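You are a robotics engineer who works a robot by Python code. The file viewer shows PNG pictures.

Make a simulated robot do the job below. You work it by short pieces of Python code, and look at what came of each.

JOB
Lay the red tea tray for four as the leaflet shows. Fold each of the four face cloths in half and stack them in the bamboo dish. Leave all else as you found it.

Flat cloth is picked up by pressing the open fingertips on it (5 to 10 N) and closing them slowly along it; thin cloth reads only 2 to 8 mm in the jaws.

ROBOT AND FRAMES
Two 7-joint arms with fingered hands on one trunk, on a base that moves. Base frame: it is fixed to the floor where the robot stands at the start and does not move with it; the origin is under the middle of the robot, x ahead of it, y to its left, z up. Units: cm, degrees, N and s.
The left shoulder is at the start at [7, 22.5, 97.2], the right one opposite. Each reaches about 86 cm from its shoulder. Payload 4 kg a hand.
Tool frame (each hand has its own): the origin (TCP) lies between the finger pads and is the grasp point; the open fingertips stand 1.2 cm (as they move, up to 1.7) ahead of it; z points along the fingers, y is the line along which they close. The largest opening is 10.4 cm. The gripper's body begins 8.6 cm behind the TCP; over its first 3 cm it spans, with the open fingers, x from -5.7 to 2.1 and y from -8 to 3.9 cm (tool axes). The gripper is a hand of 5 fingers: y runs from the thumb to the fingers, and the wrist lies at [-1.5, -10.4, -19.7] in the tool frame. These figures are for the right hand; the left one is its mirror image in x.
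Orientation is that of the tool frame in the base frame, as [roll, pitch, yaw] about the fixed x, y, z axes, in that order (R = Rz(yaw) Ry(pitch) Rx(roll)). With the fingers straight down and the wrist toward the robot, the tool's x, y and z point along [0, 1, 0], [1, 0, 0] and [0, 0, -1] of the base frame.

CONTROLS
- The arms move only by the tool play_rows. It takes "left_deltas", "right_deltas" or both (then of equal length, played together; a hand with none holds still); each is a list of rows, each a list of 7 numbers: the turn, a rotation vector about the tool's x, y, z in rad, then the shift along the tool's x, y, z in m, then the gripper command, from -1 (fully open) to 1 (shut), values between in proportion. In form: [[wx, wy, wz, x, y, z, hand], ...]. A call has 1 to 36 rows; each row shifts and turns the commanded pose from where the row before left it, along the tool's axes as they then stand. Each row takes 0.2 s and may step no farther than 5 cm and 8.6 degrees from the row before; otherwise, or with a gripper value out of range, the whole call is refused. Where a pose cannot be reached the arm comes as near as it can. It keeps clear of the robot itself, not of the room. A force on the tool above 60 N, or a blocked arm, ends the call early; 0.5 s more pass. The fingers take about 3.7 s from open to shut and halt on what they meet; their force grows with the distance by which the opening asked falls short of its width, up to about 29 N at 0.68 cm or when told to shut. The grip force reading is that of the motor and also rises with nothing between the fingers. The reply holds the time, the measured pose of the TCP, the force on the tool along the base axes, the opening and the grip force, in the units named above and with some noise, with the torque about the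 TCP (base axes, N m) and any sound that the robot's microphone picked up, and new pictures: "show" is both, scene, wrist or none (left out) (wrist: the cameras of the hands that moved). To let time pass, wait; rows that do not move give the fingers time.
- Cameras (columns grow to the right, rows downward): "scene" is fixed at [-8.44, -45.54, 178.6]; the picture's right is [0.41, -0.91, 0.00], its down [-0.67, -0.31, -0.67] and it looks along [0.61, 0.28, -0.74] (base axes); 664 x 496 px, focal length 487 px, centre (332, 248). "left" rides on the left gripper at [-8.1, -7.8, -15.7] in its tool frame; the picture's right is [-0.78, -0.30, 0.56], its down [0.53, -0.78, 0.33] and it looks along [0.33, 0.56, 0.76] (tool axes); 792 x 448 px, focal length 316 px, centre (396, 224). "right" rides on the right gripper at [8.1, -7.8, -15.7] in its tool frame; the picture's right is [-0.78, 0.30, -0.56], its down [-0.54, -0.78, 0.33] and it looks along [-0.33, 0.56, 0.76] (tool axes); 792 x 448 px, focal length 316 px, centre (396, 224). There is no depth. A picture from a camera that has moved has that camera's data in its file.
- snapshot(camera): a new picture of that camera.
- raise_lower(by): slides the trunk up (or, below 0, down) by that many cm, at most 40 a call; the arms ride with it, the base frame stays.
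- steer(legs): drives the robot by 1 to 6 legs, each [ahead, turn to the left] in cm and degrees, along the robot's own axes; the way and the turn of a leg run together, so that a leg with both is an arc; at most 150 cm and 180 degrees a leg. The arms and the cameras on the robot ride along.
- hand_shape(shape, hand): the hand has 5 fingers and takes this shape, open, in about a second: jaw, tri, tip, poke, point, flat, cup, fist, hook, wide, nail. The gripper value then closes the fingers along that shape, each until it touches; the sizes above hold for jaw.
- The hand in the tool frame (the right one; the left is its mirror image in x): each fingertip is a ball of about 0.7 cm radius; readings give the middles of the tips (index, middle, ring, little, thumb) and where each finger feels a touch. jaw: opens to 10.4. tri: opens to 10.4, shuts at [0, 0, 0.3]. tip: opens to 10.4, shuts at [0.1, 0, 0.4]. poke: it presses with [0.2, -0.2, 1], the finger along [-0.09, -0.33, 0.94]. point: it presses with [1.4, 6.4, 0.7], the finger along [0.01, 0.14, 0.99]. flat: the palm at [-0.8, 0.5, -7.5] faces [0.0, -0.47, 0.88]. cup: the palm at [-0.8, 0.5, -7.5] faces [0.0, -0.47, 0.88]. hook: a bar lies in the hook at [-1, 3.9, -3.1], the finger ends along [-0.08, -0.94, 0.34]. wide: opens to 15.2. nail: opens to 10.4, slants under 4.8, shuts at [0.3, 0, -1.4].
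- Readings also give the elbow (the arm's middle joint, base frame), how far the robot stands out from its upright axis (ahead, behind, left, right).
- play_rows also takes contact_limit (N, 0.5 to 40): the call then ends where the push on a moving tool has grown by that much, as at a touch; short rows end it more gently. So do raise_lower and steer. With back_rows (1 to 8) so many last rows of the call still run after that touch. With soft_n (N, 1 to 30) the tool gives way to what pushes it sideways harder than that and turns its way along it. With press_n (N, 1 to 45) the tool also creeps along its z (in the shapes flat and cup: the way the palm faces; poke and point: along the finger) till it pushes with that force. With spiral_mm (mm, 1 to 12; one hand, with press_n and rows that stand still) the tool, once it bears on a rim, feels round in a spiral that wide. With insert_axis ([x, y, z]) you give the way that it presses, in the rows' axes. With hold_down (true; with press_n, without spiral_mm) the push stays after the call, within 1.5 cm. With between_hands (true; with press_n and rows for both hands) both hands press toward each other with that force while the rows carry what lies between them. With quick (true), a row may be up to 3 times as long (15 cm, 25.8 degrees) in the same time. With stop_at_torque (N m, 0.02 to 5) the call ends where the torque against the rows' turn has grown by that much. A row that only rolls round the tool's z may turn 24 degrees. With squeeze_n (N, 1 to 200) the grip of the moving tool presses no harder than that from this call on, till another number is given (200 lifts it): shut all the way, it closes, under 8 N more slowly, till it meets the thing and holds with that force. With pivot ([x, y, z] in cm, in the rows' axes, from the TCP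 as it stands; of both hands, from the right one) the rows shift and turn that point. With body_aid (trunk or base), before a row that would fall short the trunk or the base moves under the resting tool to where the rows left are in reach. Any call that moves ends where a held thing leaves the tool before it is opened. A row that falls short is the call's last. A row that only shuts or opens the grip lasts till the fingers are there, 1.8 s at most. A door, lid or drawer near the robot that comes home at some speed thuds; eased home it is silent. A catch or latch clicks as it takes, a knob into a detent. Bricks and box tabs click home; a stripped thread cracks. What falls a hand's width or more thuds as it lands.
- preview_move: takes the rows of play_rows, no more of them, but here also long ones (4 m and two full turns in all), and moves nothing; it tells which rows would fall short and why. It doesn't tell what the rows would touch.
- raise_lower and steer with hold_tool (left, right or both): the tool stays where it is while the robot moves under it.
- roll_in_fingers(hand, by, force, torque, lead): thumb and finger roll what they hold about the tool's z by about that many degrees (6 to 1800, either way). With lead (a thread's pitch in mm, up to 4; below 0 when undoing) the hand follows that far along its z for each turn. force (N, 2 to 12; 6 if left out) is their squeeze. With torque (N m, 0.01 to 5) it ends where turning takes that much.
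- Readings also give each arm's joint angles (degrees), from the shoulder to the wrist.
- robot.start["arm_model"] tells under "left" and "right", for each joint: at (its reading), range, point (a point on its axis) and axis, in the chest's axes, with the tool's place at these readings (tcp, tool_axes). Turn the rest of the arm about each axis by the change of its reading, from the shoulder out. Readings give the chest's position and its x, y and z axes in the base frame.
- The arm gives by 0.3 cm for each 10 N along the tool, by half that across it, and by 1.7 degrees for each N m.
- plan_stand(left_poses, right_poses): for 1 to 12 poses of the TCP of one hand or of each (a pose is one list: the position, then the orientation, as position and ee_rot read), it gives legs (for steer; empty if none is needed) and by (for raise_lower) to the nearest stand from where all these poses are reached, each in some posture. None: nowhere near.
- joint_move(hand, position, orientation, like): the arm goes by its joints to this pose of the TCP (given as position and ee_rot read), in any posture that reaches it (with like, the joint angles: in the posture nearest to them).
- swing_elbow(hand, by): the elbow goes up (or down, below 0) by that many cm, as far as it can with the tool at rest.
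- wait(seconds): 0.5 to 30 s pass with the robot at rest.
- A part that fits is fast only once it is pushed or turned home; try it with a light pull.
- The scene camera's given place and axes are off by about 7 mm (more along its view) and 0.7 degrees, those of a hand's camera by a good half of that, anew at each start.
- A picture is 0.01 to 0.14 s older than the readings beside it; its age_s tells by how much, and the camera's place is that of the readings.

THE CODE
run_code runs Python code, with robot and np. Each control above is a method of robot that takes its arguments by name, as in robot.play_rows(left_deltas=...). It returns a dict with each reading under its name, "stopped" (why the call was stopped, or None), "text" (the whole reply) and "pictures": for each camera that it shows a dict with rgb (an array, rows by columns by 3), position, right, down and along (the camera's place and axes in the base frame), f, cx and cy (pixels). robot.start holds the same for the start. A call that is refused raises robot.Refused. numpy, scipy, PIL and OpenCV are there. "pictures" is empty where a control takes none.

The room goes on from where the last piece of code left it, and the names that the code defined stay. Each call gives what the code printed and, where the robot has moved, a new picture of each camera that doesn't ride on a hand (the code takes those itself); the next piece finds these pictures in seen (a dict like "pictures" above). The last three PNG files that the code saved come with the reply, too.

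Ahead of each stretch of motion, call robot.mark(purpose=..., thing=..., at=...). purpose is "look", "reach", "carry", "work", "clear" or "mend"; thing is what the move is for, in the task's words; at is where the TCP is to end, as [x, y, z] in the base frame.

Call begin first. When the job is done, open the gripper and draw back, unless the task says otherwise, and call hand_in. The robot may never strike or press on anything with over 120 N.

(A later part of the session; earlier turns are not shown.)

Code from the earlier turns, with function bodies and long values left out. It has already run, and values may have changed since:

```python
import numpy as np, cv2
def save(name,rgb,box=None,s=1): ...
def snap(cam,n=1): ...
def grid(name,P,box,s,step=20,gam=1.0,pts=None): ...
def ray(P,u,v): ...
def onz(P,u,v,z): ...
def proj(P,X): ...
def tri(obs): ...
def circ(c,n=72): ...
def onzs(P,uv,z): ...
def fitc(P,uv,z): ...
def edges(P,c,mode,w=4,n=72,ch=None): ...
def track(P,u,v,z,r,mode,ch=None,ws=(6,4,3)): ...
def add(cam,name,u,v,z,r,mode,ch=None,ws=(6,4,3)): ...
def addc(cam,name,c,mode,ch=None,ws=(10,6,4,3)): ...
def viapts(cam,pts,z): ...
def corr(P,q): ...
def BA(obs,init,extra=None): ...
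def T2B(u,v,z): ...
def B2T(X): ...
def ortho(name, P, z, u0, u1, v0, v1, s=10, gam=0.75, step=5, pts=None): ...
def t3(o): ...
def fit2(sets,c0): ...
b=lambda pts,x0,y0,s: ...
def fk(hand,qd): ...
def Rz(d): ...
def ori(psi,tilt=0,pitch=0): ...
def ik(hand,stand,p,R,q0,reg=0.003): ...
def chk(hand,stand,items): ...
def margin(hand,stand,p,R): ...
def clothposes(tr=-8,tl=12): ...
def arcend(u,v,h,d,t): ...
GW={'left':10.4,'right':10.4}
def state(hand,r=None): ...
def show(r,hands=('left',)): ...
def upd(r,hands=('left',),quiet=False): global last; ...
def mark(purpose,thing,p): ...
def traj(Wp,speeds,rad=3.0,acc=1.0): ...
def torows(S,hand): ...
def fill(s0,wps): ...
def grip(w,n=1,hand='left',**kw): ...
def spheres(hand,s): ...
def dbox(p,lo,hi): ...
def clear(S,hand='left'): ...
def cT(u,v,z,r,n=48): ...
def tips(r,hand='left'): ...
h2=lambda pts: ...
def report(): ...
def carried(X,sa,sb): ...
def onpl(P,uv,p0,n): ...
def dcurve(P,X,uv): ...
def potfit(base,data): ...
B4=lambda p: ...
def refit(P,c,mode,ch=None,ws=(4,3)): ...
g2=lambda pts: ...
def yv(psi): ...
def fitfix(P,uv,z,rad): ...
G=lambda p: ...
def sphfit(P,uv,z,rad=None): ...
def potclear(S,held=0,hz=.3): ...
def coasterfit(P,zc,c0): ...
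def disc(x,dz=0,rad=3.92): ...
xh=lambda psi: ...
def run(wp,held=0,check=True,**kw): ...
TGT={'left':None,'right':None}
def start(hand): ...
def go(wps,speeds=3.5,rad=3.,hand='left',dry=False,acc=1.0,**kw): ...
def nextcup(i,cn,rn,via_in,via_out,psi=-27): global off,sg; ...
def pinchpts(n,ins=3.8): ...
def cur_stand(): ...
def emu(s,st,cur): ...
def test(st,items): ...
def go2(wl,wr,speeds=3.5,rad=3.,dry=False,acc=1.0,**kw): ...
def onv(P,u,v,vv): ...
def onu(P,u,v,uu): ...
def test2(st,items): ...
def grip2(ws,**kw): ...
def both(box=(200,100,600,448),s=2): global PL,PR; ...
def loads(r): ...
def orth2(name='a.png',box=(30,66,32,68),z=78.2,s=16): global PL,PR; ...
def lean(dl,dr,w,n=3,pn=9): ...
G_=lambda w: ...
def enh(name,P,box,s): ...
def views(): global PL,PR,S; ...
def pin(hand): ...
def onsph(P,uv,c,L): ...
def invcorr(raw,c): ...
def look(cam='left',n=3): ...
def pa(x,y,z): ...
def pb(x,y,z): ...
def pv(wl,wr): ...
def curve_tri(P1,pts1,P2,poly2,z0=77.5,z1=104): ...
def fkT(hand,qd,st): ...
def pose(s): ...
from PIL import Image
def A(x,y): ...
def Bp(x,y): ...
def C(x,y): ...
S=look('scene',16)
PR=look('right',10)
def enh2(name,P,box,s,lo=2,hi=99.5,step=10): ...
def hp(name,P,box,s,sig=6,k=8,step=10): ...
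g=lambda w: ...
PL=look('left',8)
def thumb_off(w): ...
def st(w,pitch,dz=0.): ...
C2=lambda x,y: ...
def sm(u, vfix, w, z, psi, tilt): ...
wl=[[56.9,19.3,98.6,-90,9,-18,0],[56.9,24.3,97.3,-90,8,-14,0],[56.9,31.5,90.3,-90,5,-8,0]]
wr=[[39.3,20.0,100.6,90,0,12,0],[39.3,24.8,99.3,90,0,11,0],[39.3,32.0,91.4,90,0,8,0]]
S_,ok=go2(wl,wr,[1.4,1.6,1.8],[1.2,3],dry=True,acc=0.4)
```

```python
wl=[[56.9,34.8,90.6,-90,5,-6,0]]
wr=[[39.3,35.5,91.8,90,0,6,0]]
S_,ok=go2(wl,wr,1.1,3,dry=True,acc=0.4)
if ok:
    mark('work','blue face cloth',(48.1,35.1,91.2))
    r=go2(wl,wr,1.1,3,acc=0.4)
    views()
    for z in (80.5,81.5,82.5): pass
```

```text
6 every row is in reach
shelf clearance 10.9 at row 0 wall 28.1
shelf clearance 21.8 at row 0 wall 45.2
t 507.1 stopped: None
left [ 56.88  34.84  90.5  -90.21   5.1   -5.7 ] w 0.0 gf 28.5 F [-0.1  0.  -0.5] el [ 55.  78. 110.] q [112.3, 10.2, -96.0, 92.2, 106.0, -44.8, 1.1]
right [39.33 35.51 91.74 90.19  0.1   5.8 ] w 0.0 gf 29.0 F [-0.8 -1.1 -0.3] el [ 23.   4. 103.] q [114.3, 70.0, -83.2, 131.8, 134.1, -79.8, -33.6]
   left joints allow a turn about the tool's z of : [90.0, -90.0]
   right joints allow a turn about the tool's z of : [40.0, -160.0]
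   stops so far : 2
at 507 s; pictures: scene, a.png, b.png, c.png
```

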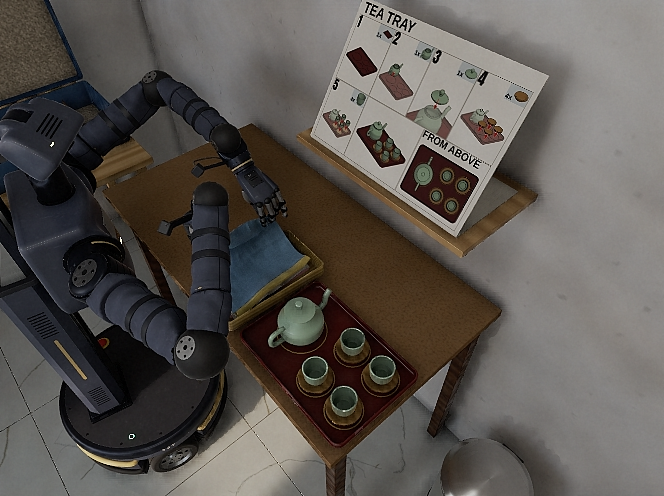

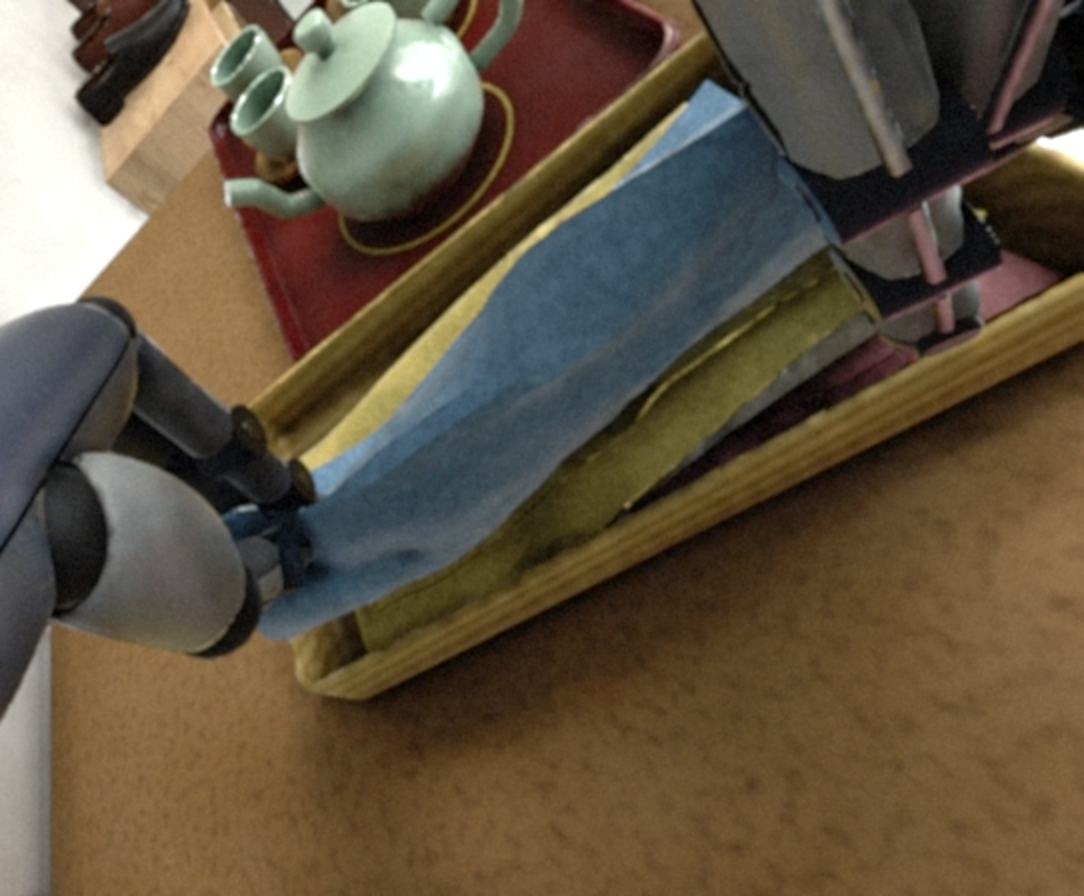

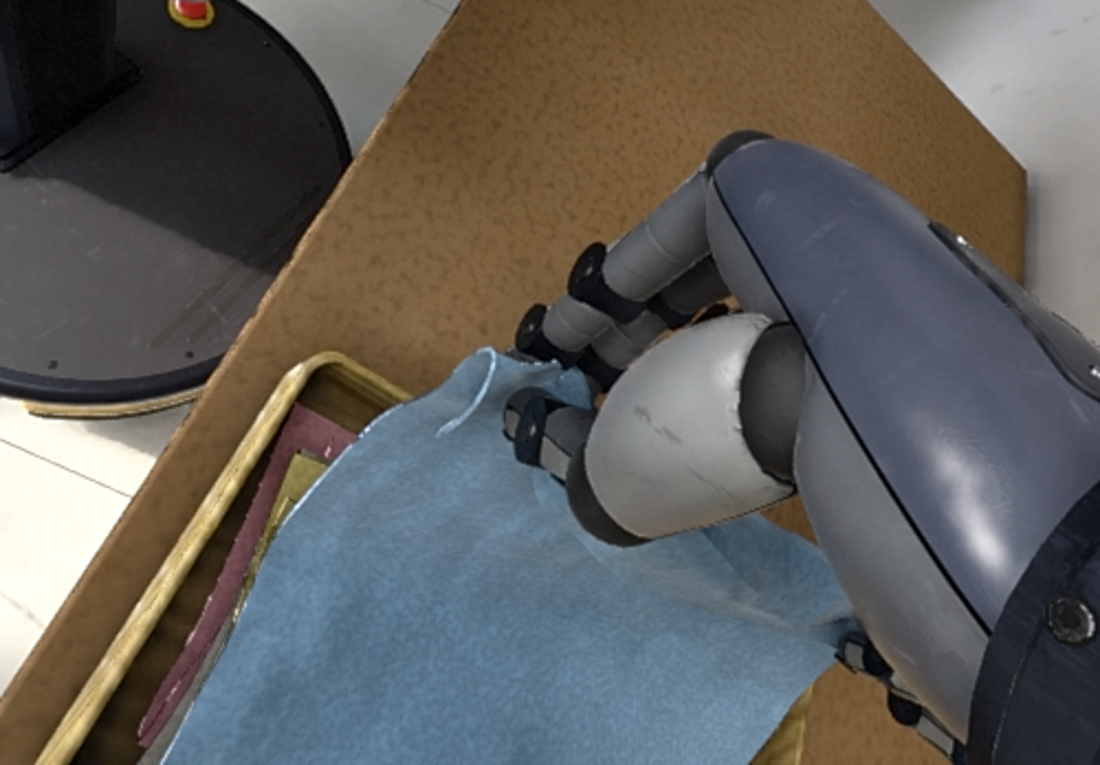

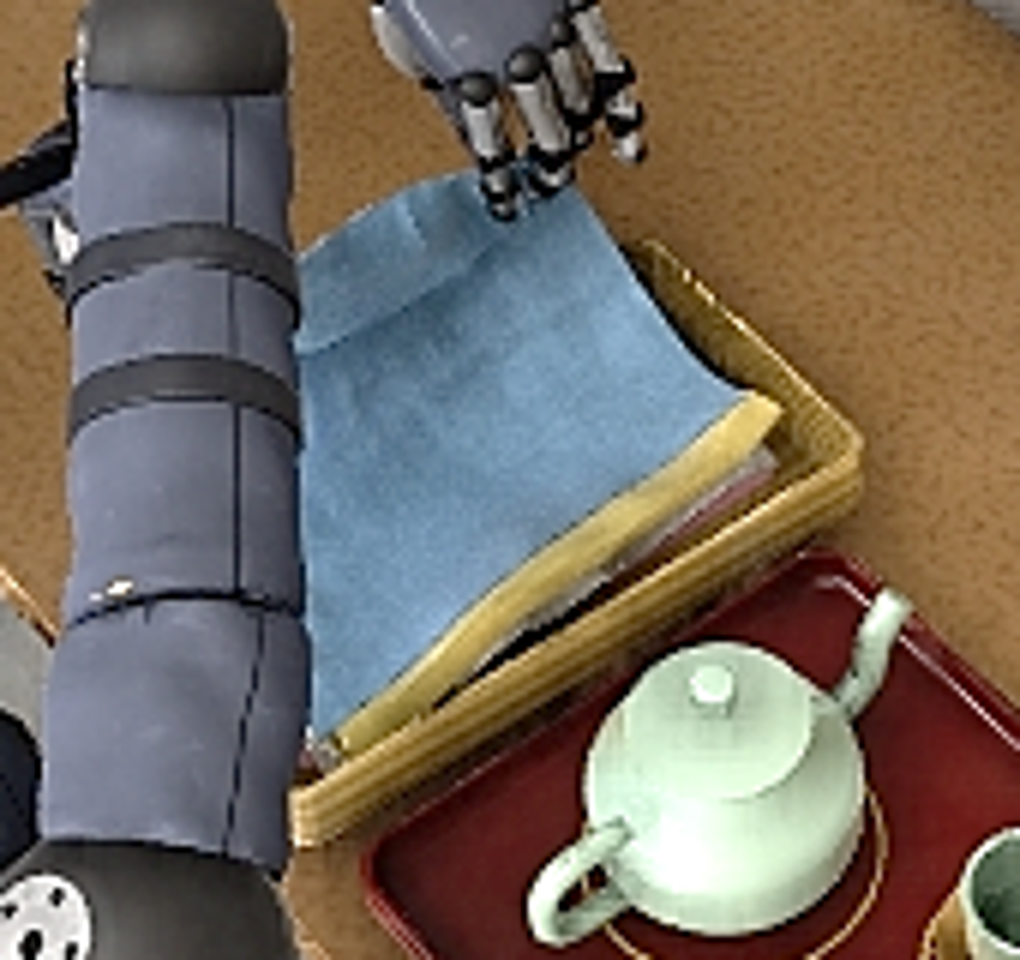

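```python
print('near corner',t3([A(708,80),C(312,745)]))
for z in (81.5,82.5,83.5):
    f=lambda o:B2T(onz(*o,z)).round(1)[:2].tolist()
    print(z,[f(C(x,y)) for x,y in ((312,745),(400,680),(500,582),(620,495),(750,392))],'L',f(A(310,470)),f(A(375,432)),f(A(625,178)))
print('tail edge'); curve_tri(PR,[Bp(x,y)[1:] for x,y in ((600,556),(680,588),(760,620))],S,[C(x,y)[1:] for x,y in ((260,365),(298,355),(380,320),(450,280),(505,235))],z0=84,z1=95)
```

```text
near corner (array([37. , 21.6, 81.4]), [array([ 2.1, -1.1]), array([ 0.6, -0.1])])
81.5 [[36.8, 21.6], [41.3, 22.0], [47.3, 23.4], [53.9, 23.8], [61.9, 24.8]] L [60.5, 25.2] [56.4, 25.8] [41.6, 23.0]
82.5 [[36.5, 20.9], [41.0, 21.3], [46.9, 22.7], [53.5, 23.1], [61.3, 24.0]] L [59.9, 26.1] [56.0, 26.6] [41.9, 24.0]
83.5 [[36.3, 20.3], [40.7, 20.6], [46.6, 22.0], [53.1, 22.4], [60.8, 23.3]] L [59.4, 26.9] [55.6, 27.5] [42.2, 24.9]
tail edge
(422.4572727272727, 352.45727272727277) [44.4 32.7 89.8] 0.06
(458.8209090909091, 367.00272727272727) [49.1 33.4 88.2] 0.14
(495.18454545454546, 381.54818181818183) [53.6 33.8 87.8] 0.13
at 507 s; pictures: none, as the robot has not moved
```

```python
wl=[[56.9,30.5,87.8,-90,4,-4,0],[56.9,24.9,85.9,-90,4,-2,0]]
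wr=[[39.3,30.5,88.2,90,0,4,0],[39.3,24.3,85.6,90,0,1,0]]
pv(wl+[[56.9,25.5,81,-90,4,-1],[56.9,28.6,81]],wr+[[39.3,24.5,81,90,0,0],[39.3,27.6,81]])
S_,ok=go2(wl,wr,1.5,3,dry=True,acc=0.4)
if ok:
    mark('work','blue face cloth',(48.1,24.6,85.8))
    r=go2(wl,wr,1.5,3,acc=0.4)
    views()
```

```text
every row is in reach
12 every row is in reach
shelf clearance 8.6 at row 12 wall 28.0
shelf clearance 21.8 at row 0 wall 45.2
t 510.0 stopped: None
left [ 56.91  24.84  85.85 -90.11   4.1   -2.1 ] w 0.0 gf 28.9 F [-1.  -1.8 -3.1] el [ 54.  67. 104.] q [102.6, -9.4, -92.1, 68.8, 100.3, -51.4, -2.1]
right [39.37 24.28 85.49 90.19 -0.1   0.9 ] w 0.0 gf 29.2 F [-1.1  1.2 -0.5] el [13.  3. 98.] q [103.5, 89.3, -87.6, 124.5, 131.4, -86.0, -61.8]
   left joints allow a turn about the tool's z of : [40.0, -50.0]
   right joints allow a turn about the tool's z of : [60.0, -140.0]
   stops so far : 2
at 510 s; pictures: scene, a.png, b.png, c.png
```

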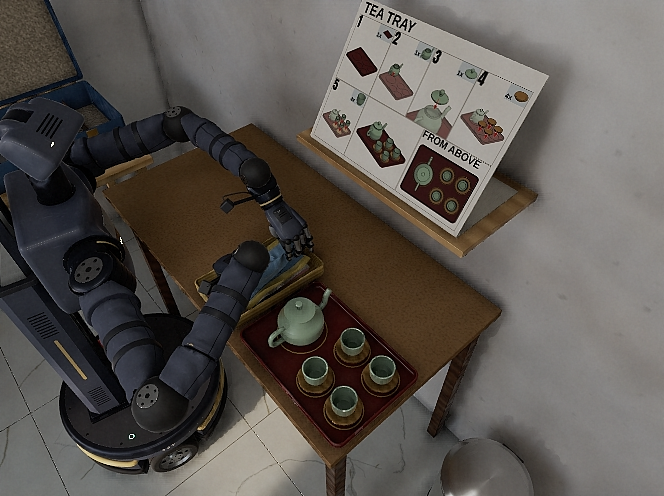

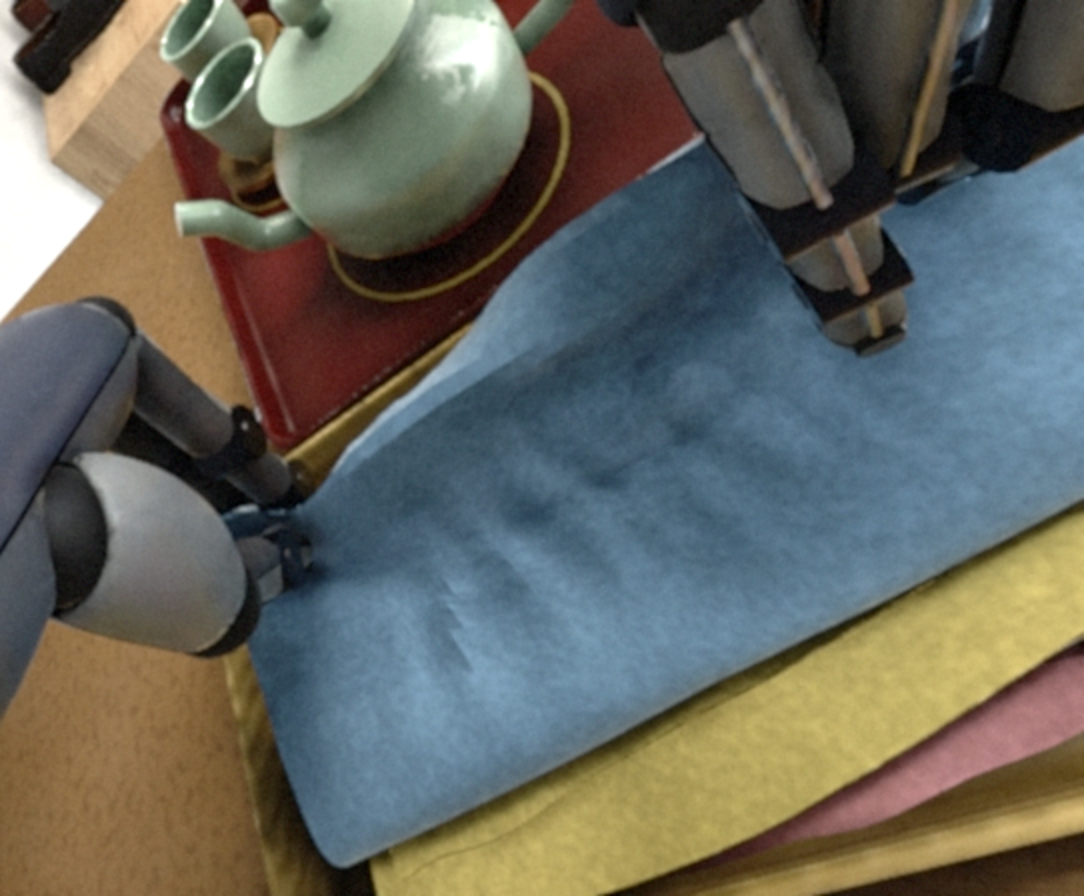

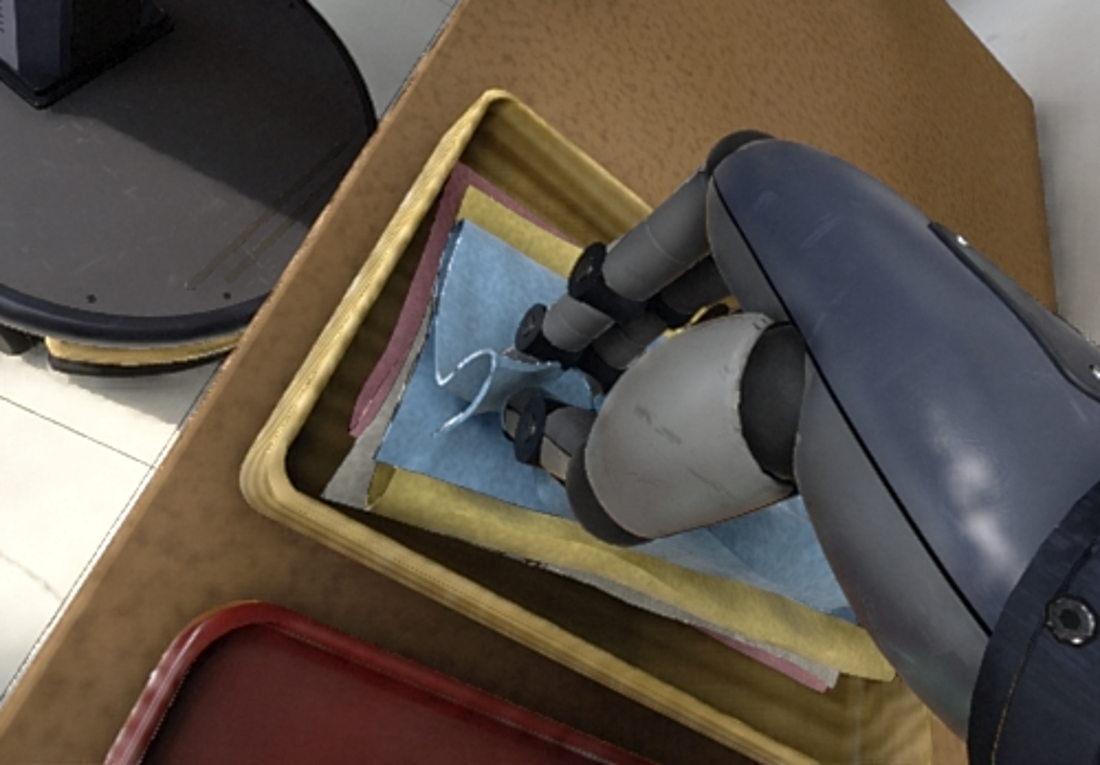

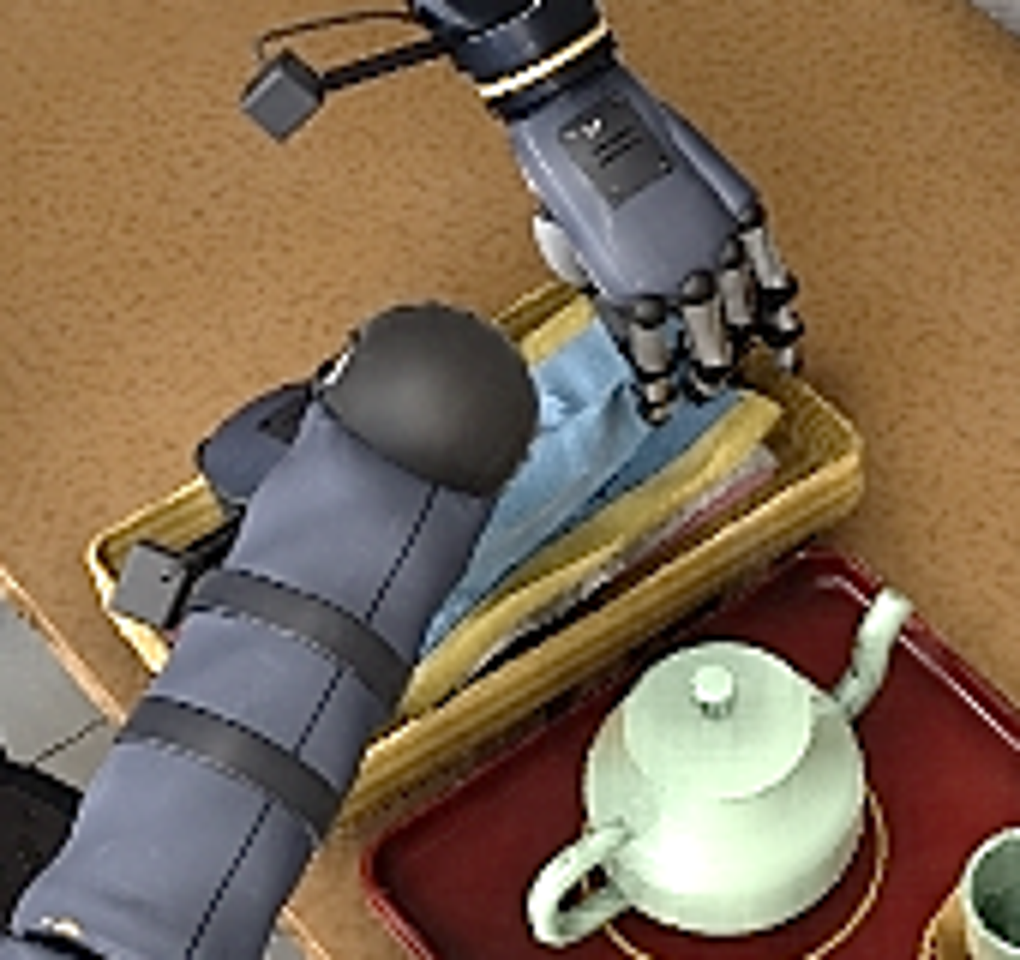

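```python
for z in (81,82,83):
    f=lambda o:B2T(onz(*o,z)).round(1)[:2].tolist()
    print(z,'bottom edge',[f(Bp(x,y)) for x,y in ((375,460),(470,488),(570,518))],'scene',[f(C(x,y)) for x,y in ((430,645),(520,565),(620,495),(745,395))],'fold',f(Bp(463,220)),f(A(340,866)),f(A(800,645)))
print('tail edge'); curve_tri(PR,[Bp(x,y)[1:] for x,y in ((640,548),(700,575),(770,598),(830,612))],S,[C(x,y)[1:] for x,y in ((440,570),(480,545),(540,525),(595,480),(650,430))],z0=80,z1=88)
grid('a.png',PR,(400,300,560,448),6,gam=0.8); enh2('b.png',S,(245,240,315,305),13,lo=5)
```

```text
81 bottom edge [[37.4, 21.8], [40.6, 22.4], [44.5, 23.0]] scene [[43.4, 23.0], [48.7, 23.9], [54.2, 24.2], [61.9, 25.1]] fold [36.6, 30.8] [61.9, 32.5] [47.6, 31.9]
82 bottom edge [[37.1, 21.5], [40.2, 22.1], [43.9, 22.7]] scene [[43.0, 22.3], [48.3, 23.2], [53.7, 23.5], [61.3, 24.4]] fold [36.3, 30.1] [61.2, 32.6] [47.6, 32.0]
83 bottom edge [[36.8, 21.2], [39.7, 21.8], [43.3, 22.4]] scene [[42.7, 21.6], [47.9, 22.5], [53.3, 22.8], [60.8, 23.7]] fold [36.1, 29.4] [60.5, 32.6] [47.6, 32.1]
tail edge
(440.6390909090909, 348.8209090909091) [43.7 21.6 86. ] 2.63
(467.91181818181815, 361.09363636363634) [44.7 21.3 87.3] 0.05
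(499.73, 371.54818181818183) [50.4 22.7 84.7] 0.11
(527.0027272727273, 377.9118181818182) [53.8 23.5 84.3] 0.07
at 510 s; pictures: a.png, b.png
```

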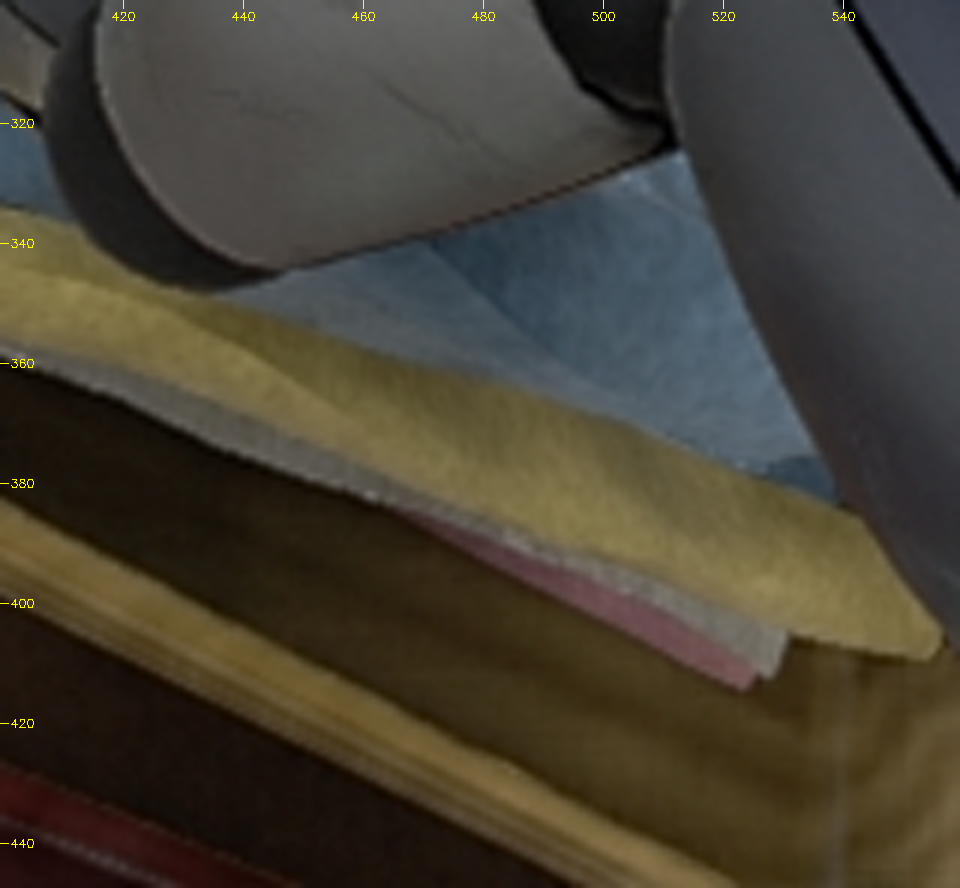

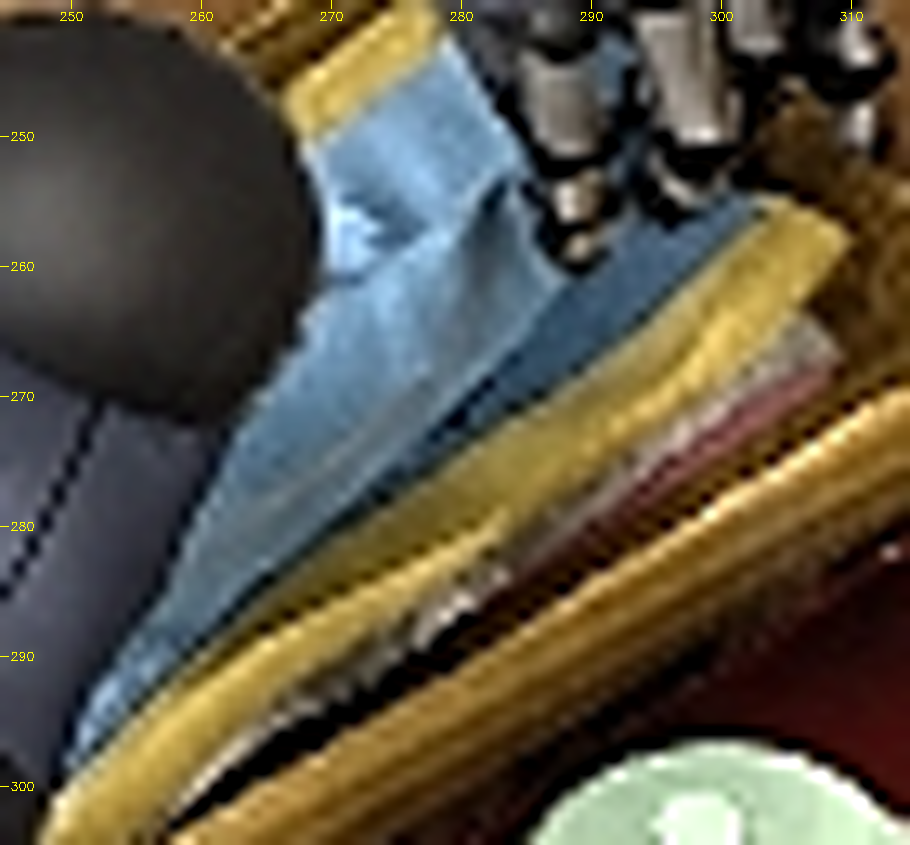

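```python
prof=[(0,85.2),(0,84.3),(0,83.3),(0,82.6),(1.2,82.2),(1.7,82.0),(2.25,81.8),(2.8,81.6),(3.35,81.45),(3.9,81.3),(4.45,81.2),(5.0,81.2),(5.5,81.2),(6.0,81.3),(6.5,81.8),(6.9,82.9),(7.3,84.5),(7.3,86),(7.3,87.2),(7.3,87.8)]
sl,sr=start('left'),start('right')
SL=[sl];SR=[sr]
for i,(w,z) in enumerate(prof):
    a=min(1,(i+1)/4)
    wl_=min(max(w-0.6,0),6.0)   # fingers lag the command a little
    SL.append([56.9,sl[1]+0.47*wl_,z+0.1,-90,4,sl[5]*(1-a)-1*a,w])
    SR.append([39.3,sr[1]+0.29*wl_,z,90,0,sr[5]*(1-a)-0.5*a,w])
SL,SR=np.array(SL,float),np.array(SR,float); print(np.hstack([SL[:,[1,2,6]],SR[:,[1,2,6]]]).round(2))
t=robot.preview_move(left_deltas=torows(SL,'left'),right_deltas=torows(SR,'right'))['text']; print(t.split('\n')[0])
if t.startswith('every'):
    mark('work','blue face cloth',(48.1,26.9,81.2))
    k=14
    r=robot.play_rows(left_deltas=torows(SL[:k+1],'left'),right_deltas=torows(SR[:k+1],'right')); GW['left']=GW['right']=SL[k,6]
    TGT['left']=None if r['stopped'] else SL[k].copy(); TGT['right']=None if r['stopped'] else SR[k].copy(); upd(r,('left','right'))
    if not r['stopped']:
        mark('clear','blue face cloth',(48.1,26.9,87.8))
        r=robot.play_rows(left_deltas=torows(SL[k:],'left'),right_deltas=torows(SR[k:],'right')); GW['left']=GW['right']=SL[-1,6]
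        TGT['left']=None if r['stopped'] else SL[-1].copy(); TGT['right']=None if r['stopped'] else SR[-1].copy(); upd(r,('left','right'))
    views()
```

```text
[[24.88 85.88  0.   24.29 85.56  0.  ]
 [24.88 85.3   0.   24.29 85.2   0.  ]
 [24.88 84.4   0.   24.29 84.3   0.  ]
 [24.88 83.4   0.   24.29 83.3   0.  ]
 [24.88 82.7   0.   24.29 82.6   0.  ]
 [25.16 82.3   1.2  24.47 82.2   1.2 ]
 [25.4  82.1   1.7  24.61 82.    1.7 ]
 [25.66 81.9   2.25 24.77 81.8   2.25]
 [25.91 81.7   2.8  24.93 81.6   2.8 ]
 [26.17 81.55  3.35 25.09 81.45  3.35]
 [26.43 81.4   3.9  25.25 81.3   3.9 ]
 [26.69 81.3   4.45 25.41 81.2   4.45]
 [26.95 81.3   5.   25.57 81.2   5.  ]
 [27.18 81.3   5.5  25.71 81.2   5.5 ]
 [27.42 81.4   6.   25.86 81.3   6.  ]
 [27.65 81.9   6.5  26.   81.8   6.5 ]
 [27.7  83.    6.9  26.03 82.9   6.9 ]
 [27.7  84.6   7.3  26.03 84.5   7.3 ]
 [27.7  86.1   7.3  26.03 86.    7.3 ]
 [27.7  87.3   7.3  26.03 87.2   7.3 ]
 [27.7  87.9   7.3  26.03 87.8   7.3 ]]
every row is in reach
t 513.2 stopped: None
left [ 56.95  27.46  81.35 -89.81   4.    -0.9 ] w 5.89 gf 0.0 F [-0.9 -0.9 -1.1] el [ 56.  69. 102.] q [97.6, -5.0, -93.1, 76.1, 93.1, -50.3, 1.9]
right [39.31 25.84 81.31 90.09  0.   -0.5 ] w 5.82 gf 0.1 F [-0.2  0.  -0.6] el [13.  3. 98.] q [98.1, 89.9, -90.8, 127.5, 128.0, -78.6, -64.5]
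   left joints allow a turn about the tool's z of : [50.0, -70.0]
   right joints allow a turn about the tool's z of : [50.0, -150.0]
   stops so far : 2
t 514.7 stopped: None
left [ 56.95  27.7   87.85 -89.91   4.    -0.9 ] w 7.54 gf 0.0 F [-0.7 -1.2 -2.9] el [ 55.  69. 105.] q [102.8, -5.0, -88.2, 74.1, 98.0, -56.1, 0.0]
right [39.31 26.06 87.82 90.19  0.   -0.5 ] w 7.22 gf 0.0 F [-0.1  0.4 -0.4] el [14.  3. 99.] q [103.2, 87.3, -83.3, 125.1, 134.5, -86.1, -57.6]
   left joints allow a turn about the tool's z of : [50.0, -70.0]
   right joints allow a turn about the tool's z of : [60.0, -140.0]
   stops so far : 2
at 515 s; pictures: scene, a.png, b.png, c.png
```

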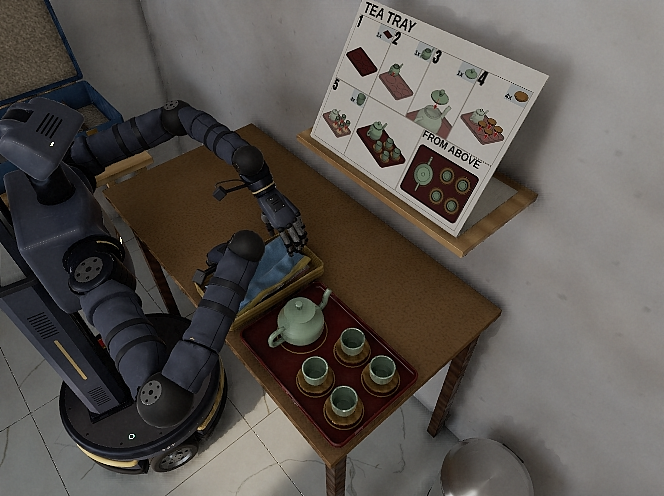

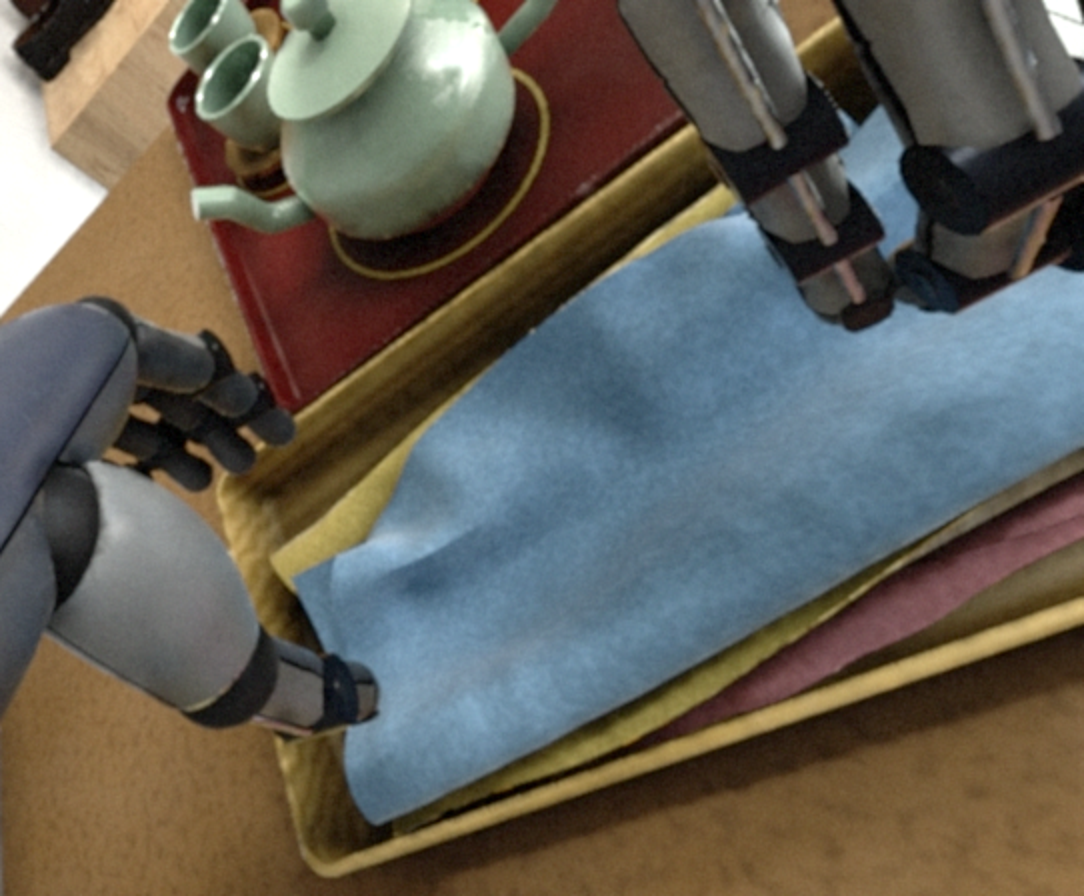

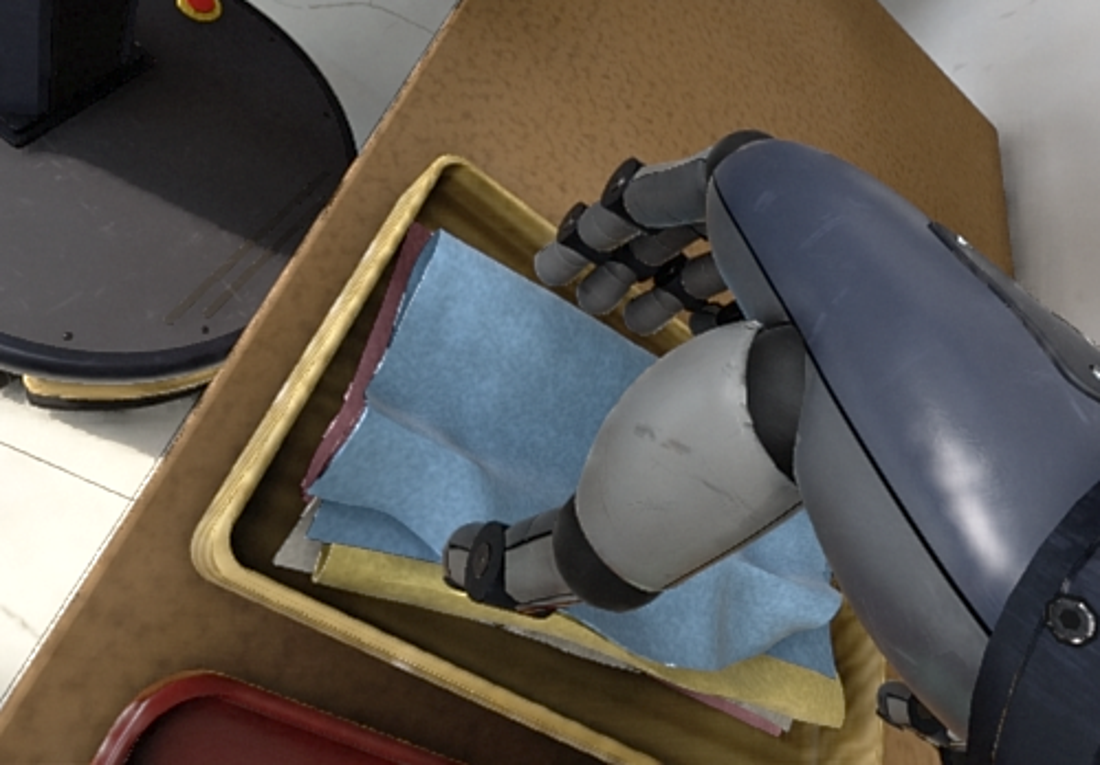

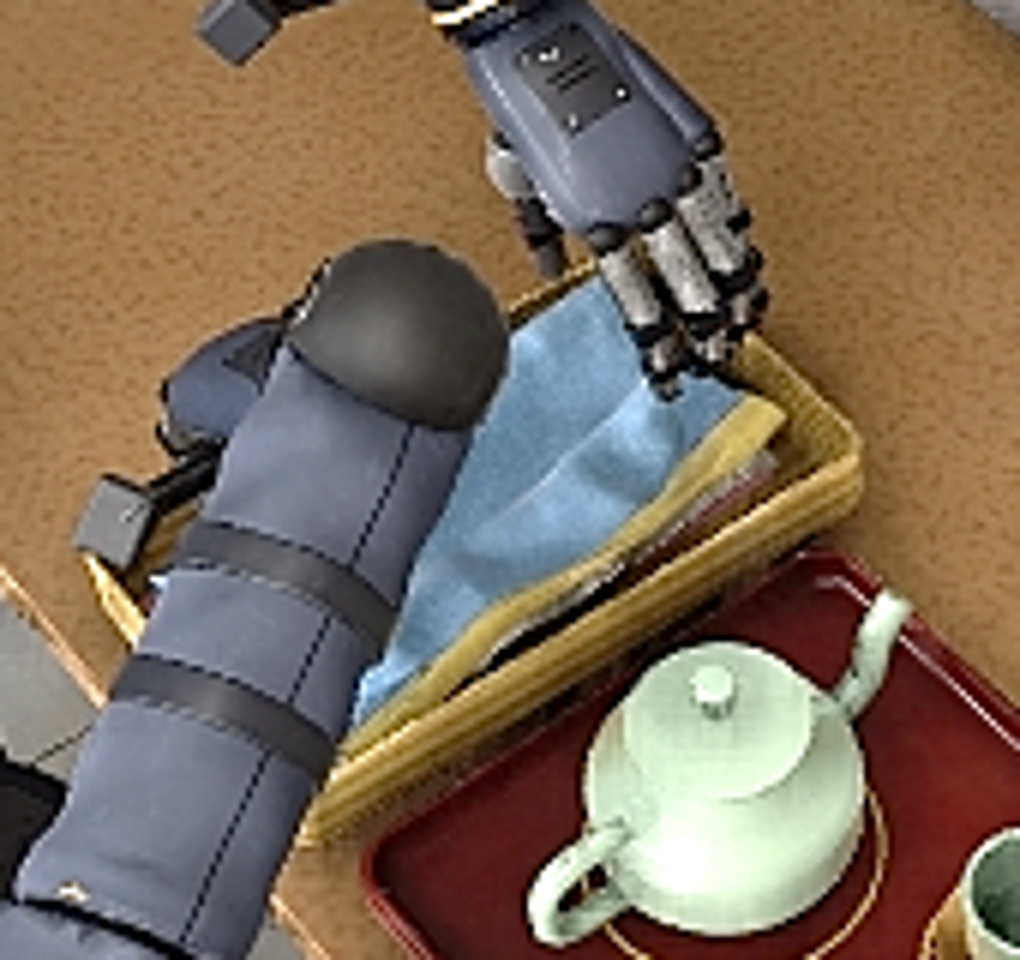

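```python
PL=look('left',8); PR=look('right',8)
Image.fromarray(np.hstack([ortho(None,P_,82,32,68,15,41,20) for P_ in (PL,PR)])).save('a.png')
enh2('b.png',PR,(440,320,560,448),7,lo=3); enh2('c.png',PL,(380,230,520,420),5,lo=10)
print('far bottom',t3([A(294,577),Bp(835,678)]),'far top',t3([A(335,555),Bp(842,598)]))
print('near fold',t3([Bp(440,230),C(152,583)]))
for z in (81.5,82.5,83.5):
    f=lambda o:B2T(onz(*o,z)).round(1)[:2].tolist()
    print(z,'near bottom',f(Bp(307,535)),'near top',f(Bp(307,492)),'far fold',f(A(376,824)))
```

```text
far bottom (array([61.5, 25.1, 81.1]), [array([-0.7, -0.2]), array([-0.5, -0.5])]) far top (array([57.5, 27. , 84.4]), [array([0.8, 0.2]), array([0.6, 0.5])])
near fold (array([36.7, 34.1, 80. ]), [array([-0.2, -0.3]), array([ 0.1, -0. ])])
81.5 near bottom [37.0, 21.3] near top [36.4, 22.4] far fold [61.2, 34.7]
82.5 near bottom [36.7, 21.2] near top [36.1, 22.2] far fold [60.6, 34.8]
83.5 near bottom [36.5, 21.0] near top [35.9, 22.0] far fold [60.0, 34.8]
at 515 s; pictures: a.png, b.png, c.png
```

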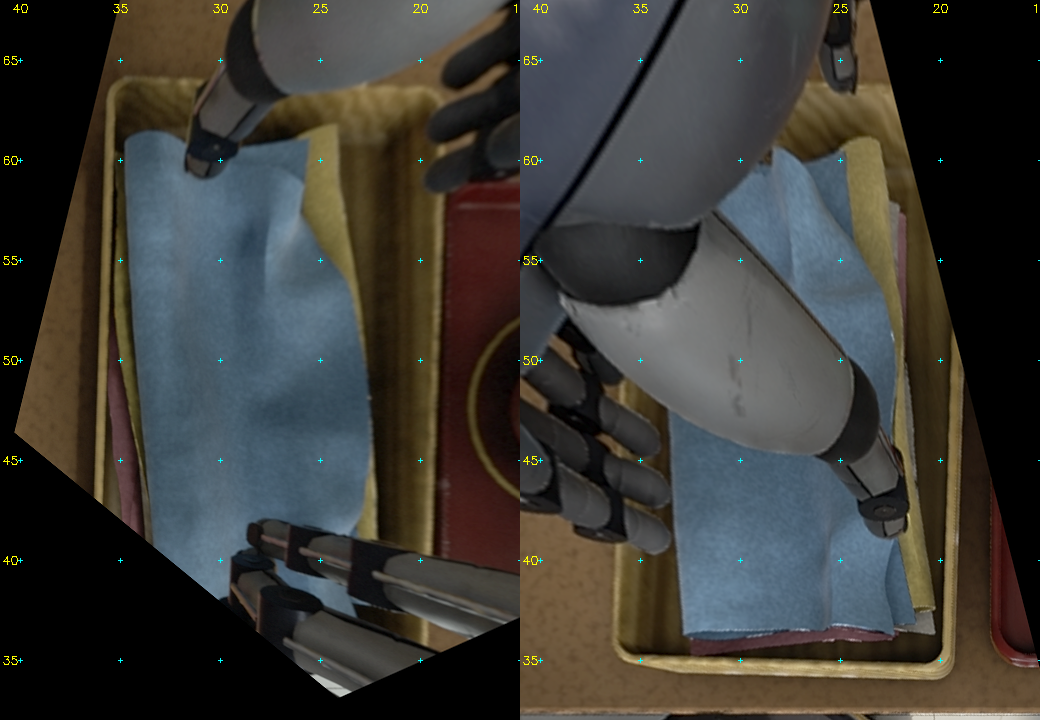

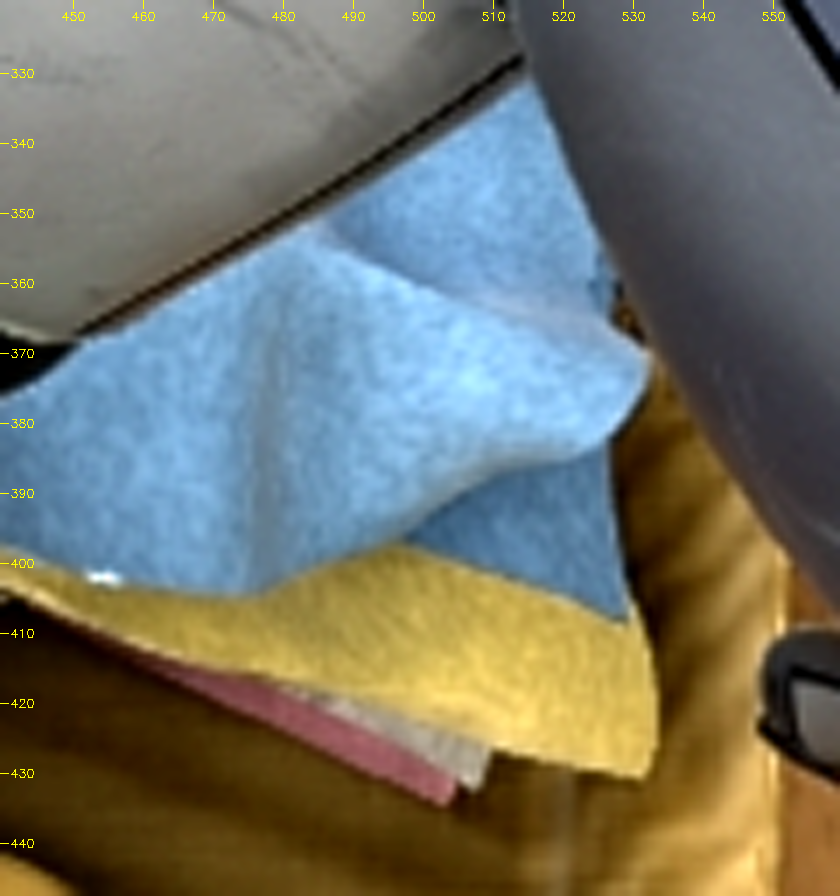

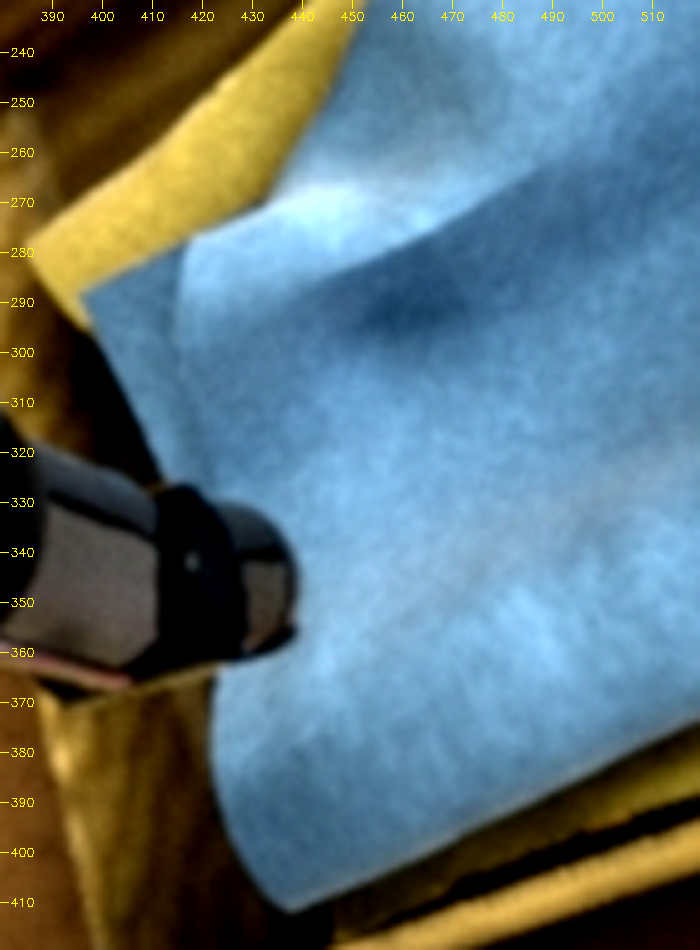

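```python
S=look('scene',16)
enh2('a.png',S,(262,236,318,292),16,lo=5)
for z in (81.3,82,83,84):
    print(z,'R',[B2T(onz(PR,x,y,z)).round(1)[:2].tolist() for x,y in ((475,404),(497,397),(510,387),(524,383),(532,372))])
    print('   L',[B2T(onz(PL,x,y,z)).round(1)[:2].tolist() for x,y in ((450,235),(433,270),(418,277),(414,295))])
    print('   S',[B2T(onz(*C(x,y),z)).round(1)[:2].tolist() for x,y in ((660,480),(680,450),(685,420),(680,400))])
```

```text
81.3 R [[54.2, 23.1], [56.8, 24.5], [58.4, 25.9], [60.4, 27.0], [61.5, 28.5]]
   L [[55.1, 23.9], [57.6, 25.6], [59.1, 25.4], [60.0, 26.6]]
   S [[55.8, 23.5], [57.5, 24.3], [58.8, 25.5], [59.3, 26.6]]
82 R [[53.5, 22.9], [56.0, 24.3], [57.5, 25.7], [59.5, 26.7], [60.6, 28.1]]
   L [[54.8, 24.3], [57.3, 26.0], [58.7, 25.8], [59.6, 26.9]]
   S [[55.5, 23.0], [57.2, 23.8], [58.4, 25.0], [59.0, 26.1]]
83 R [[52.4, 22.7], [54.8, 24.0], [56.3, 25.3], [58.2, 26.3], [59.2, 27.6]]
   L [[54.5, 24.8], [56.8, 26.5], [58.2, 26.3], [59.0, 27.3]]
   S [[55.1, 22.3], [56.7, 23.1], [58.0, 24.3], [58.5, 25.3]]
84 R [[51.4, 22.5], [53.7, 23.7], [55.1, 24.9], [56.9, 25.9], [57.9, 27.2]]
   L [[54.2, 25.4], [56.4, 27.0], [57.7, 26.8], [58.5, 27.8]]
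   S [[54.6, 21.6], [56.3, 22.4], [57.5, 23.6], [58.0, 24.6]]
at 515 s; pictures: a.png
```

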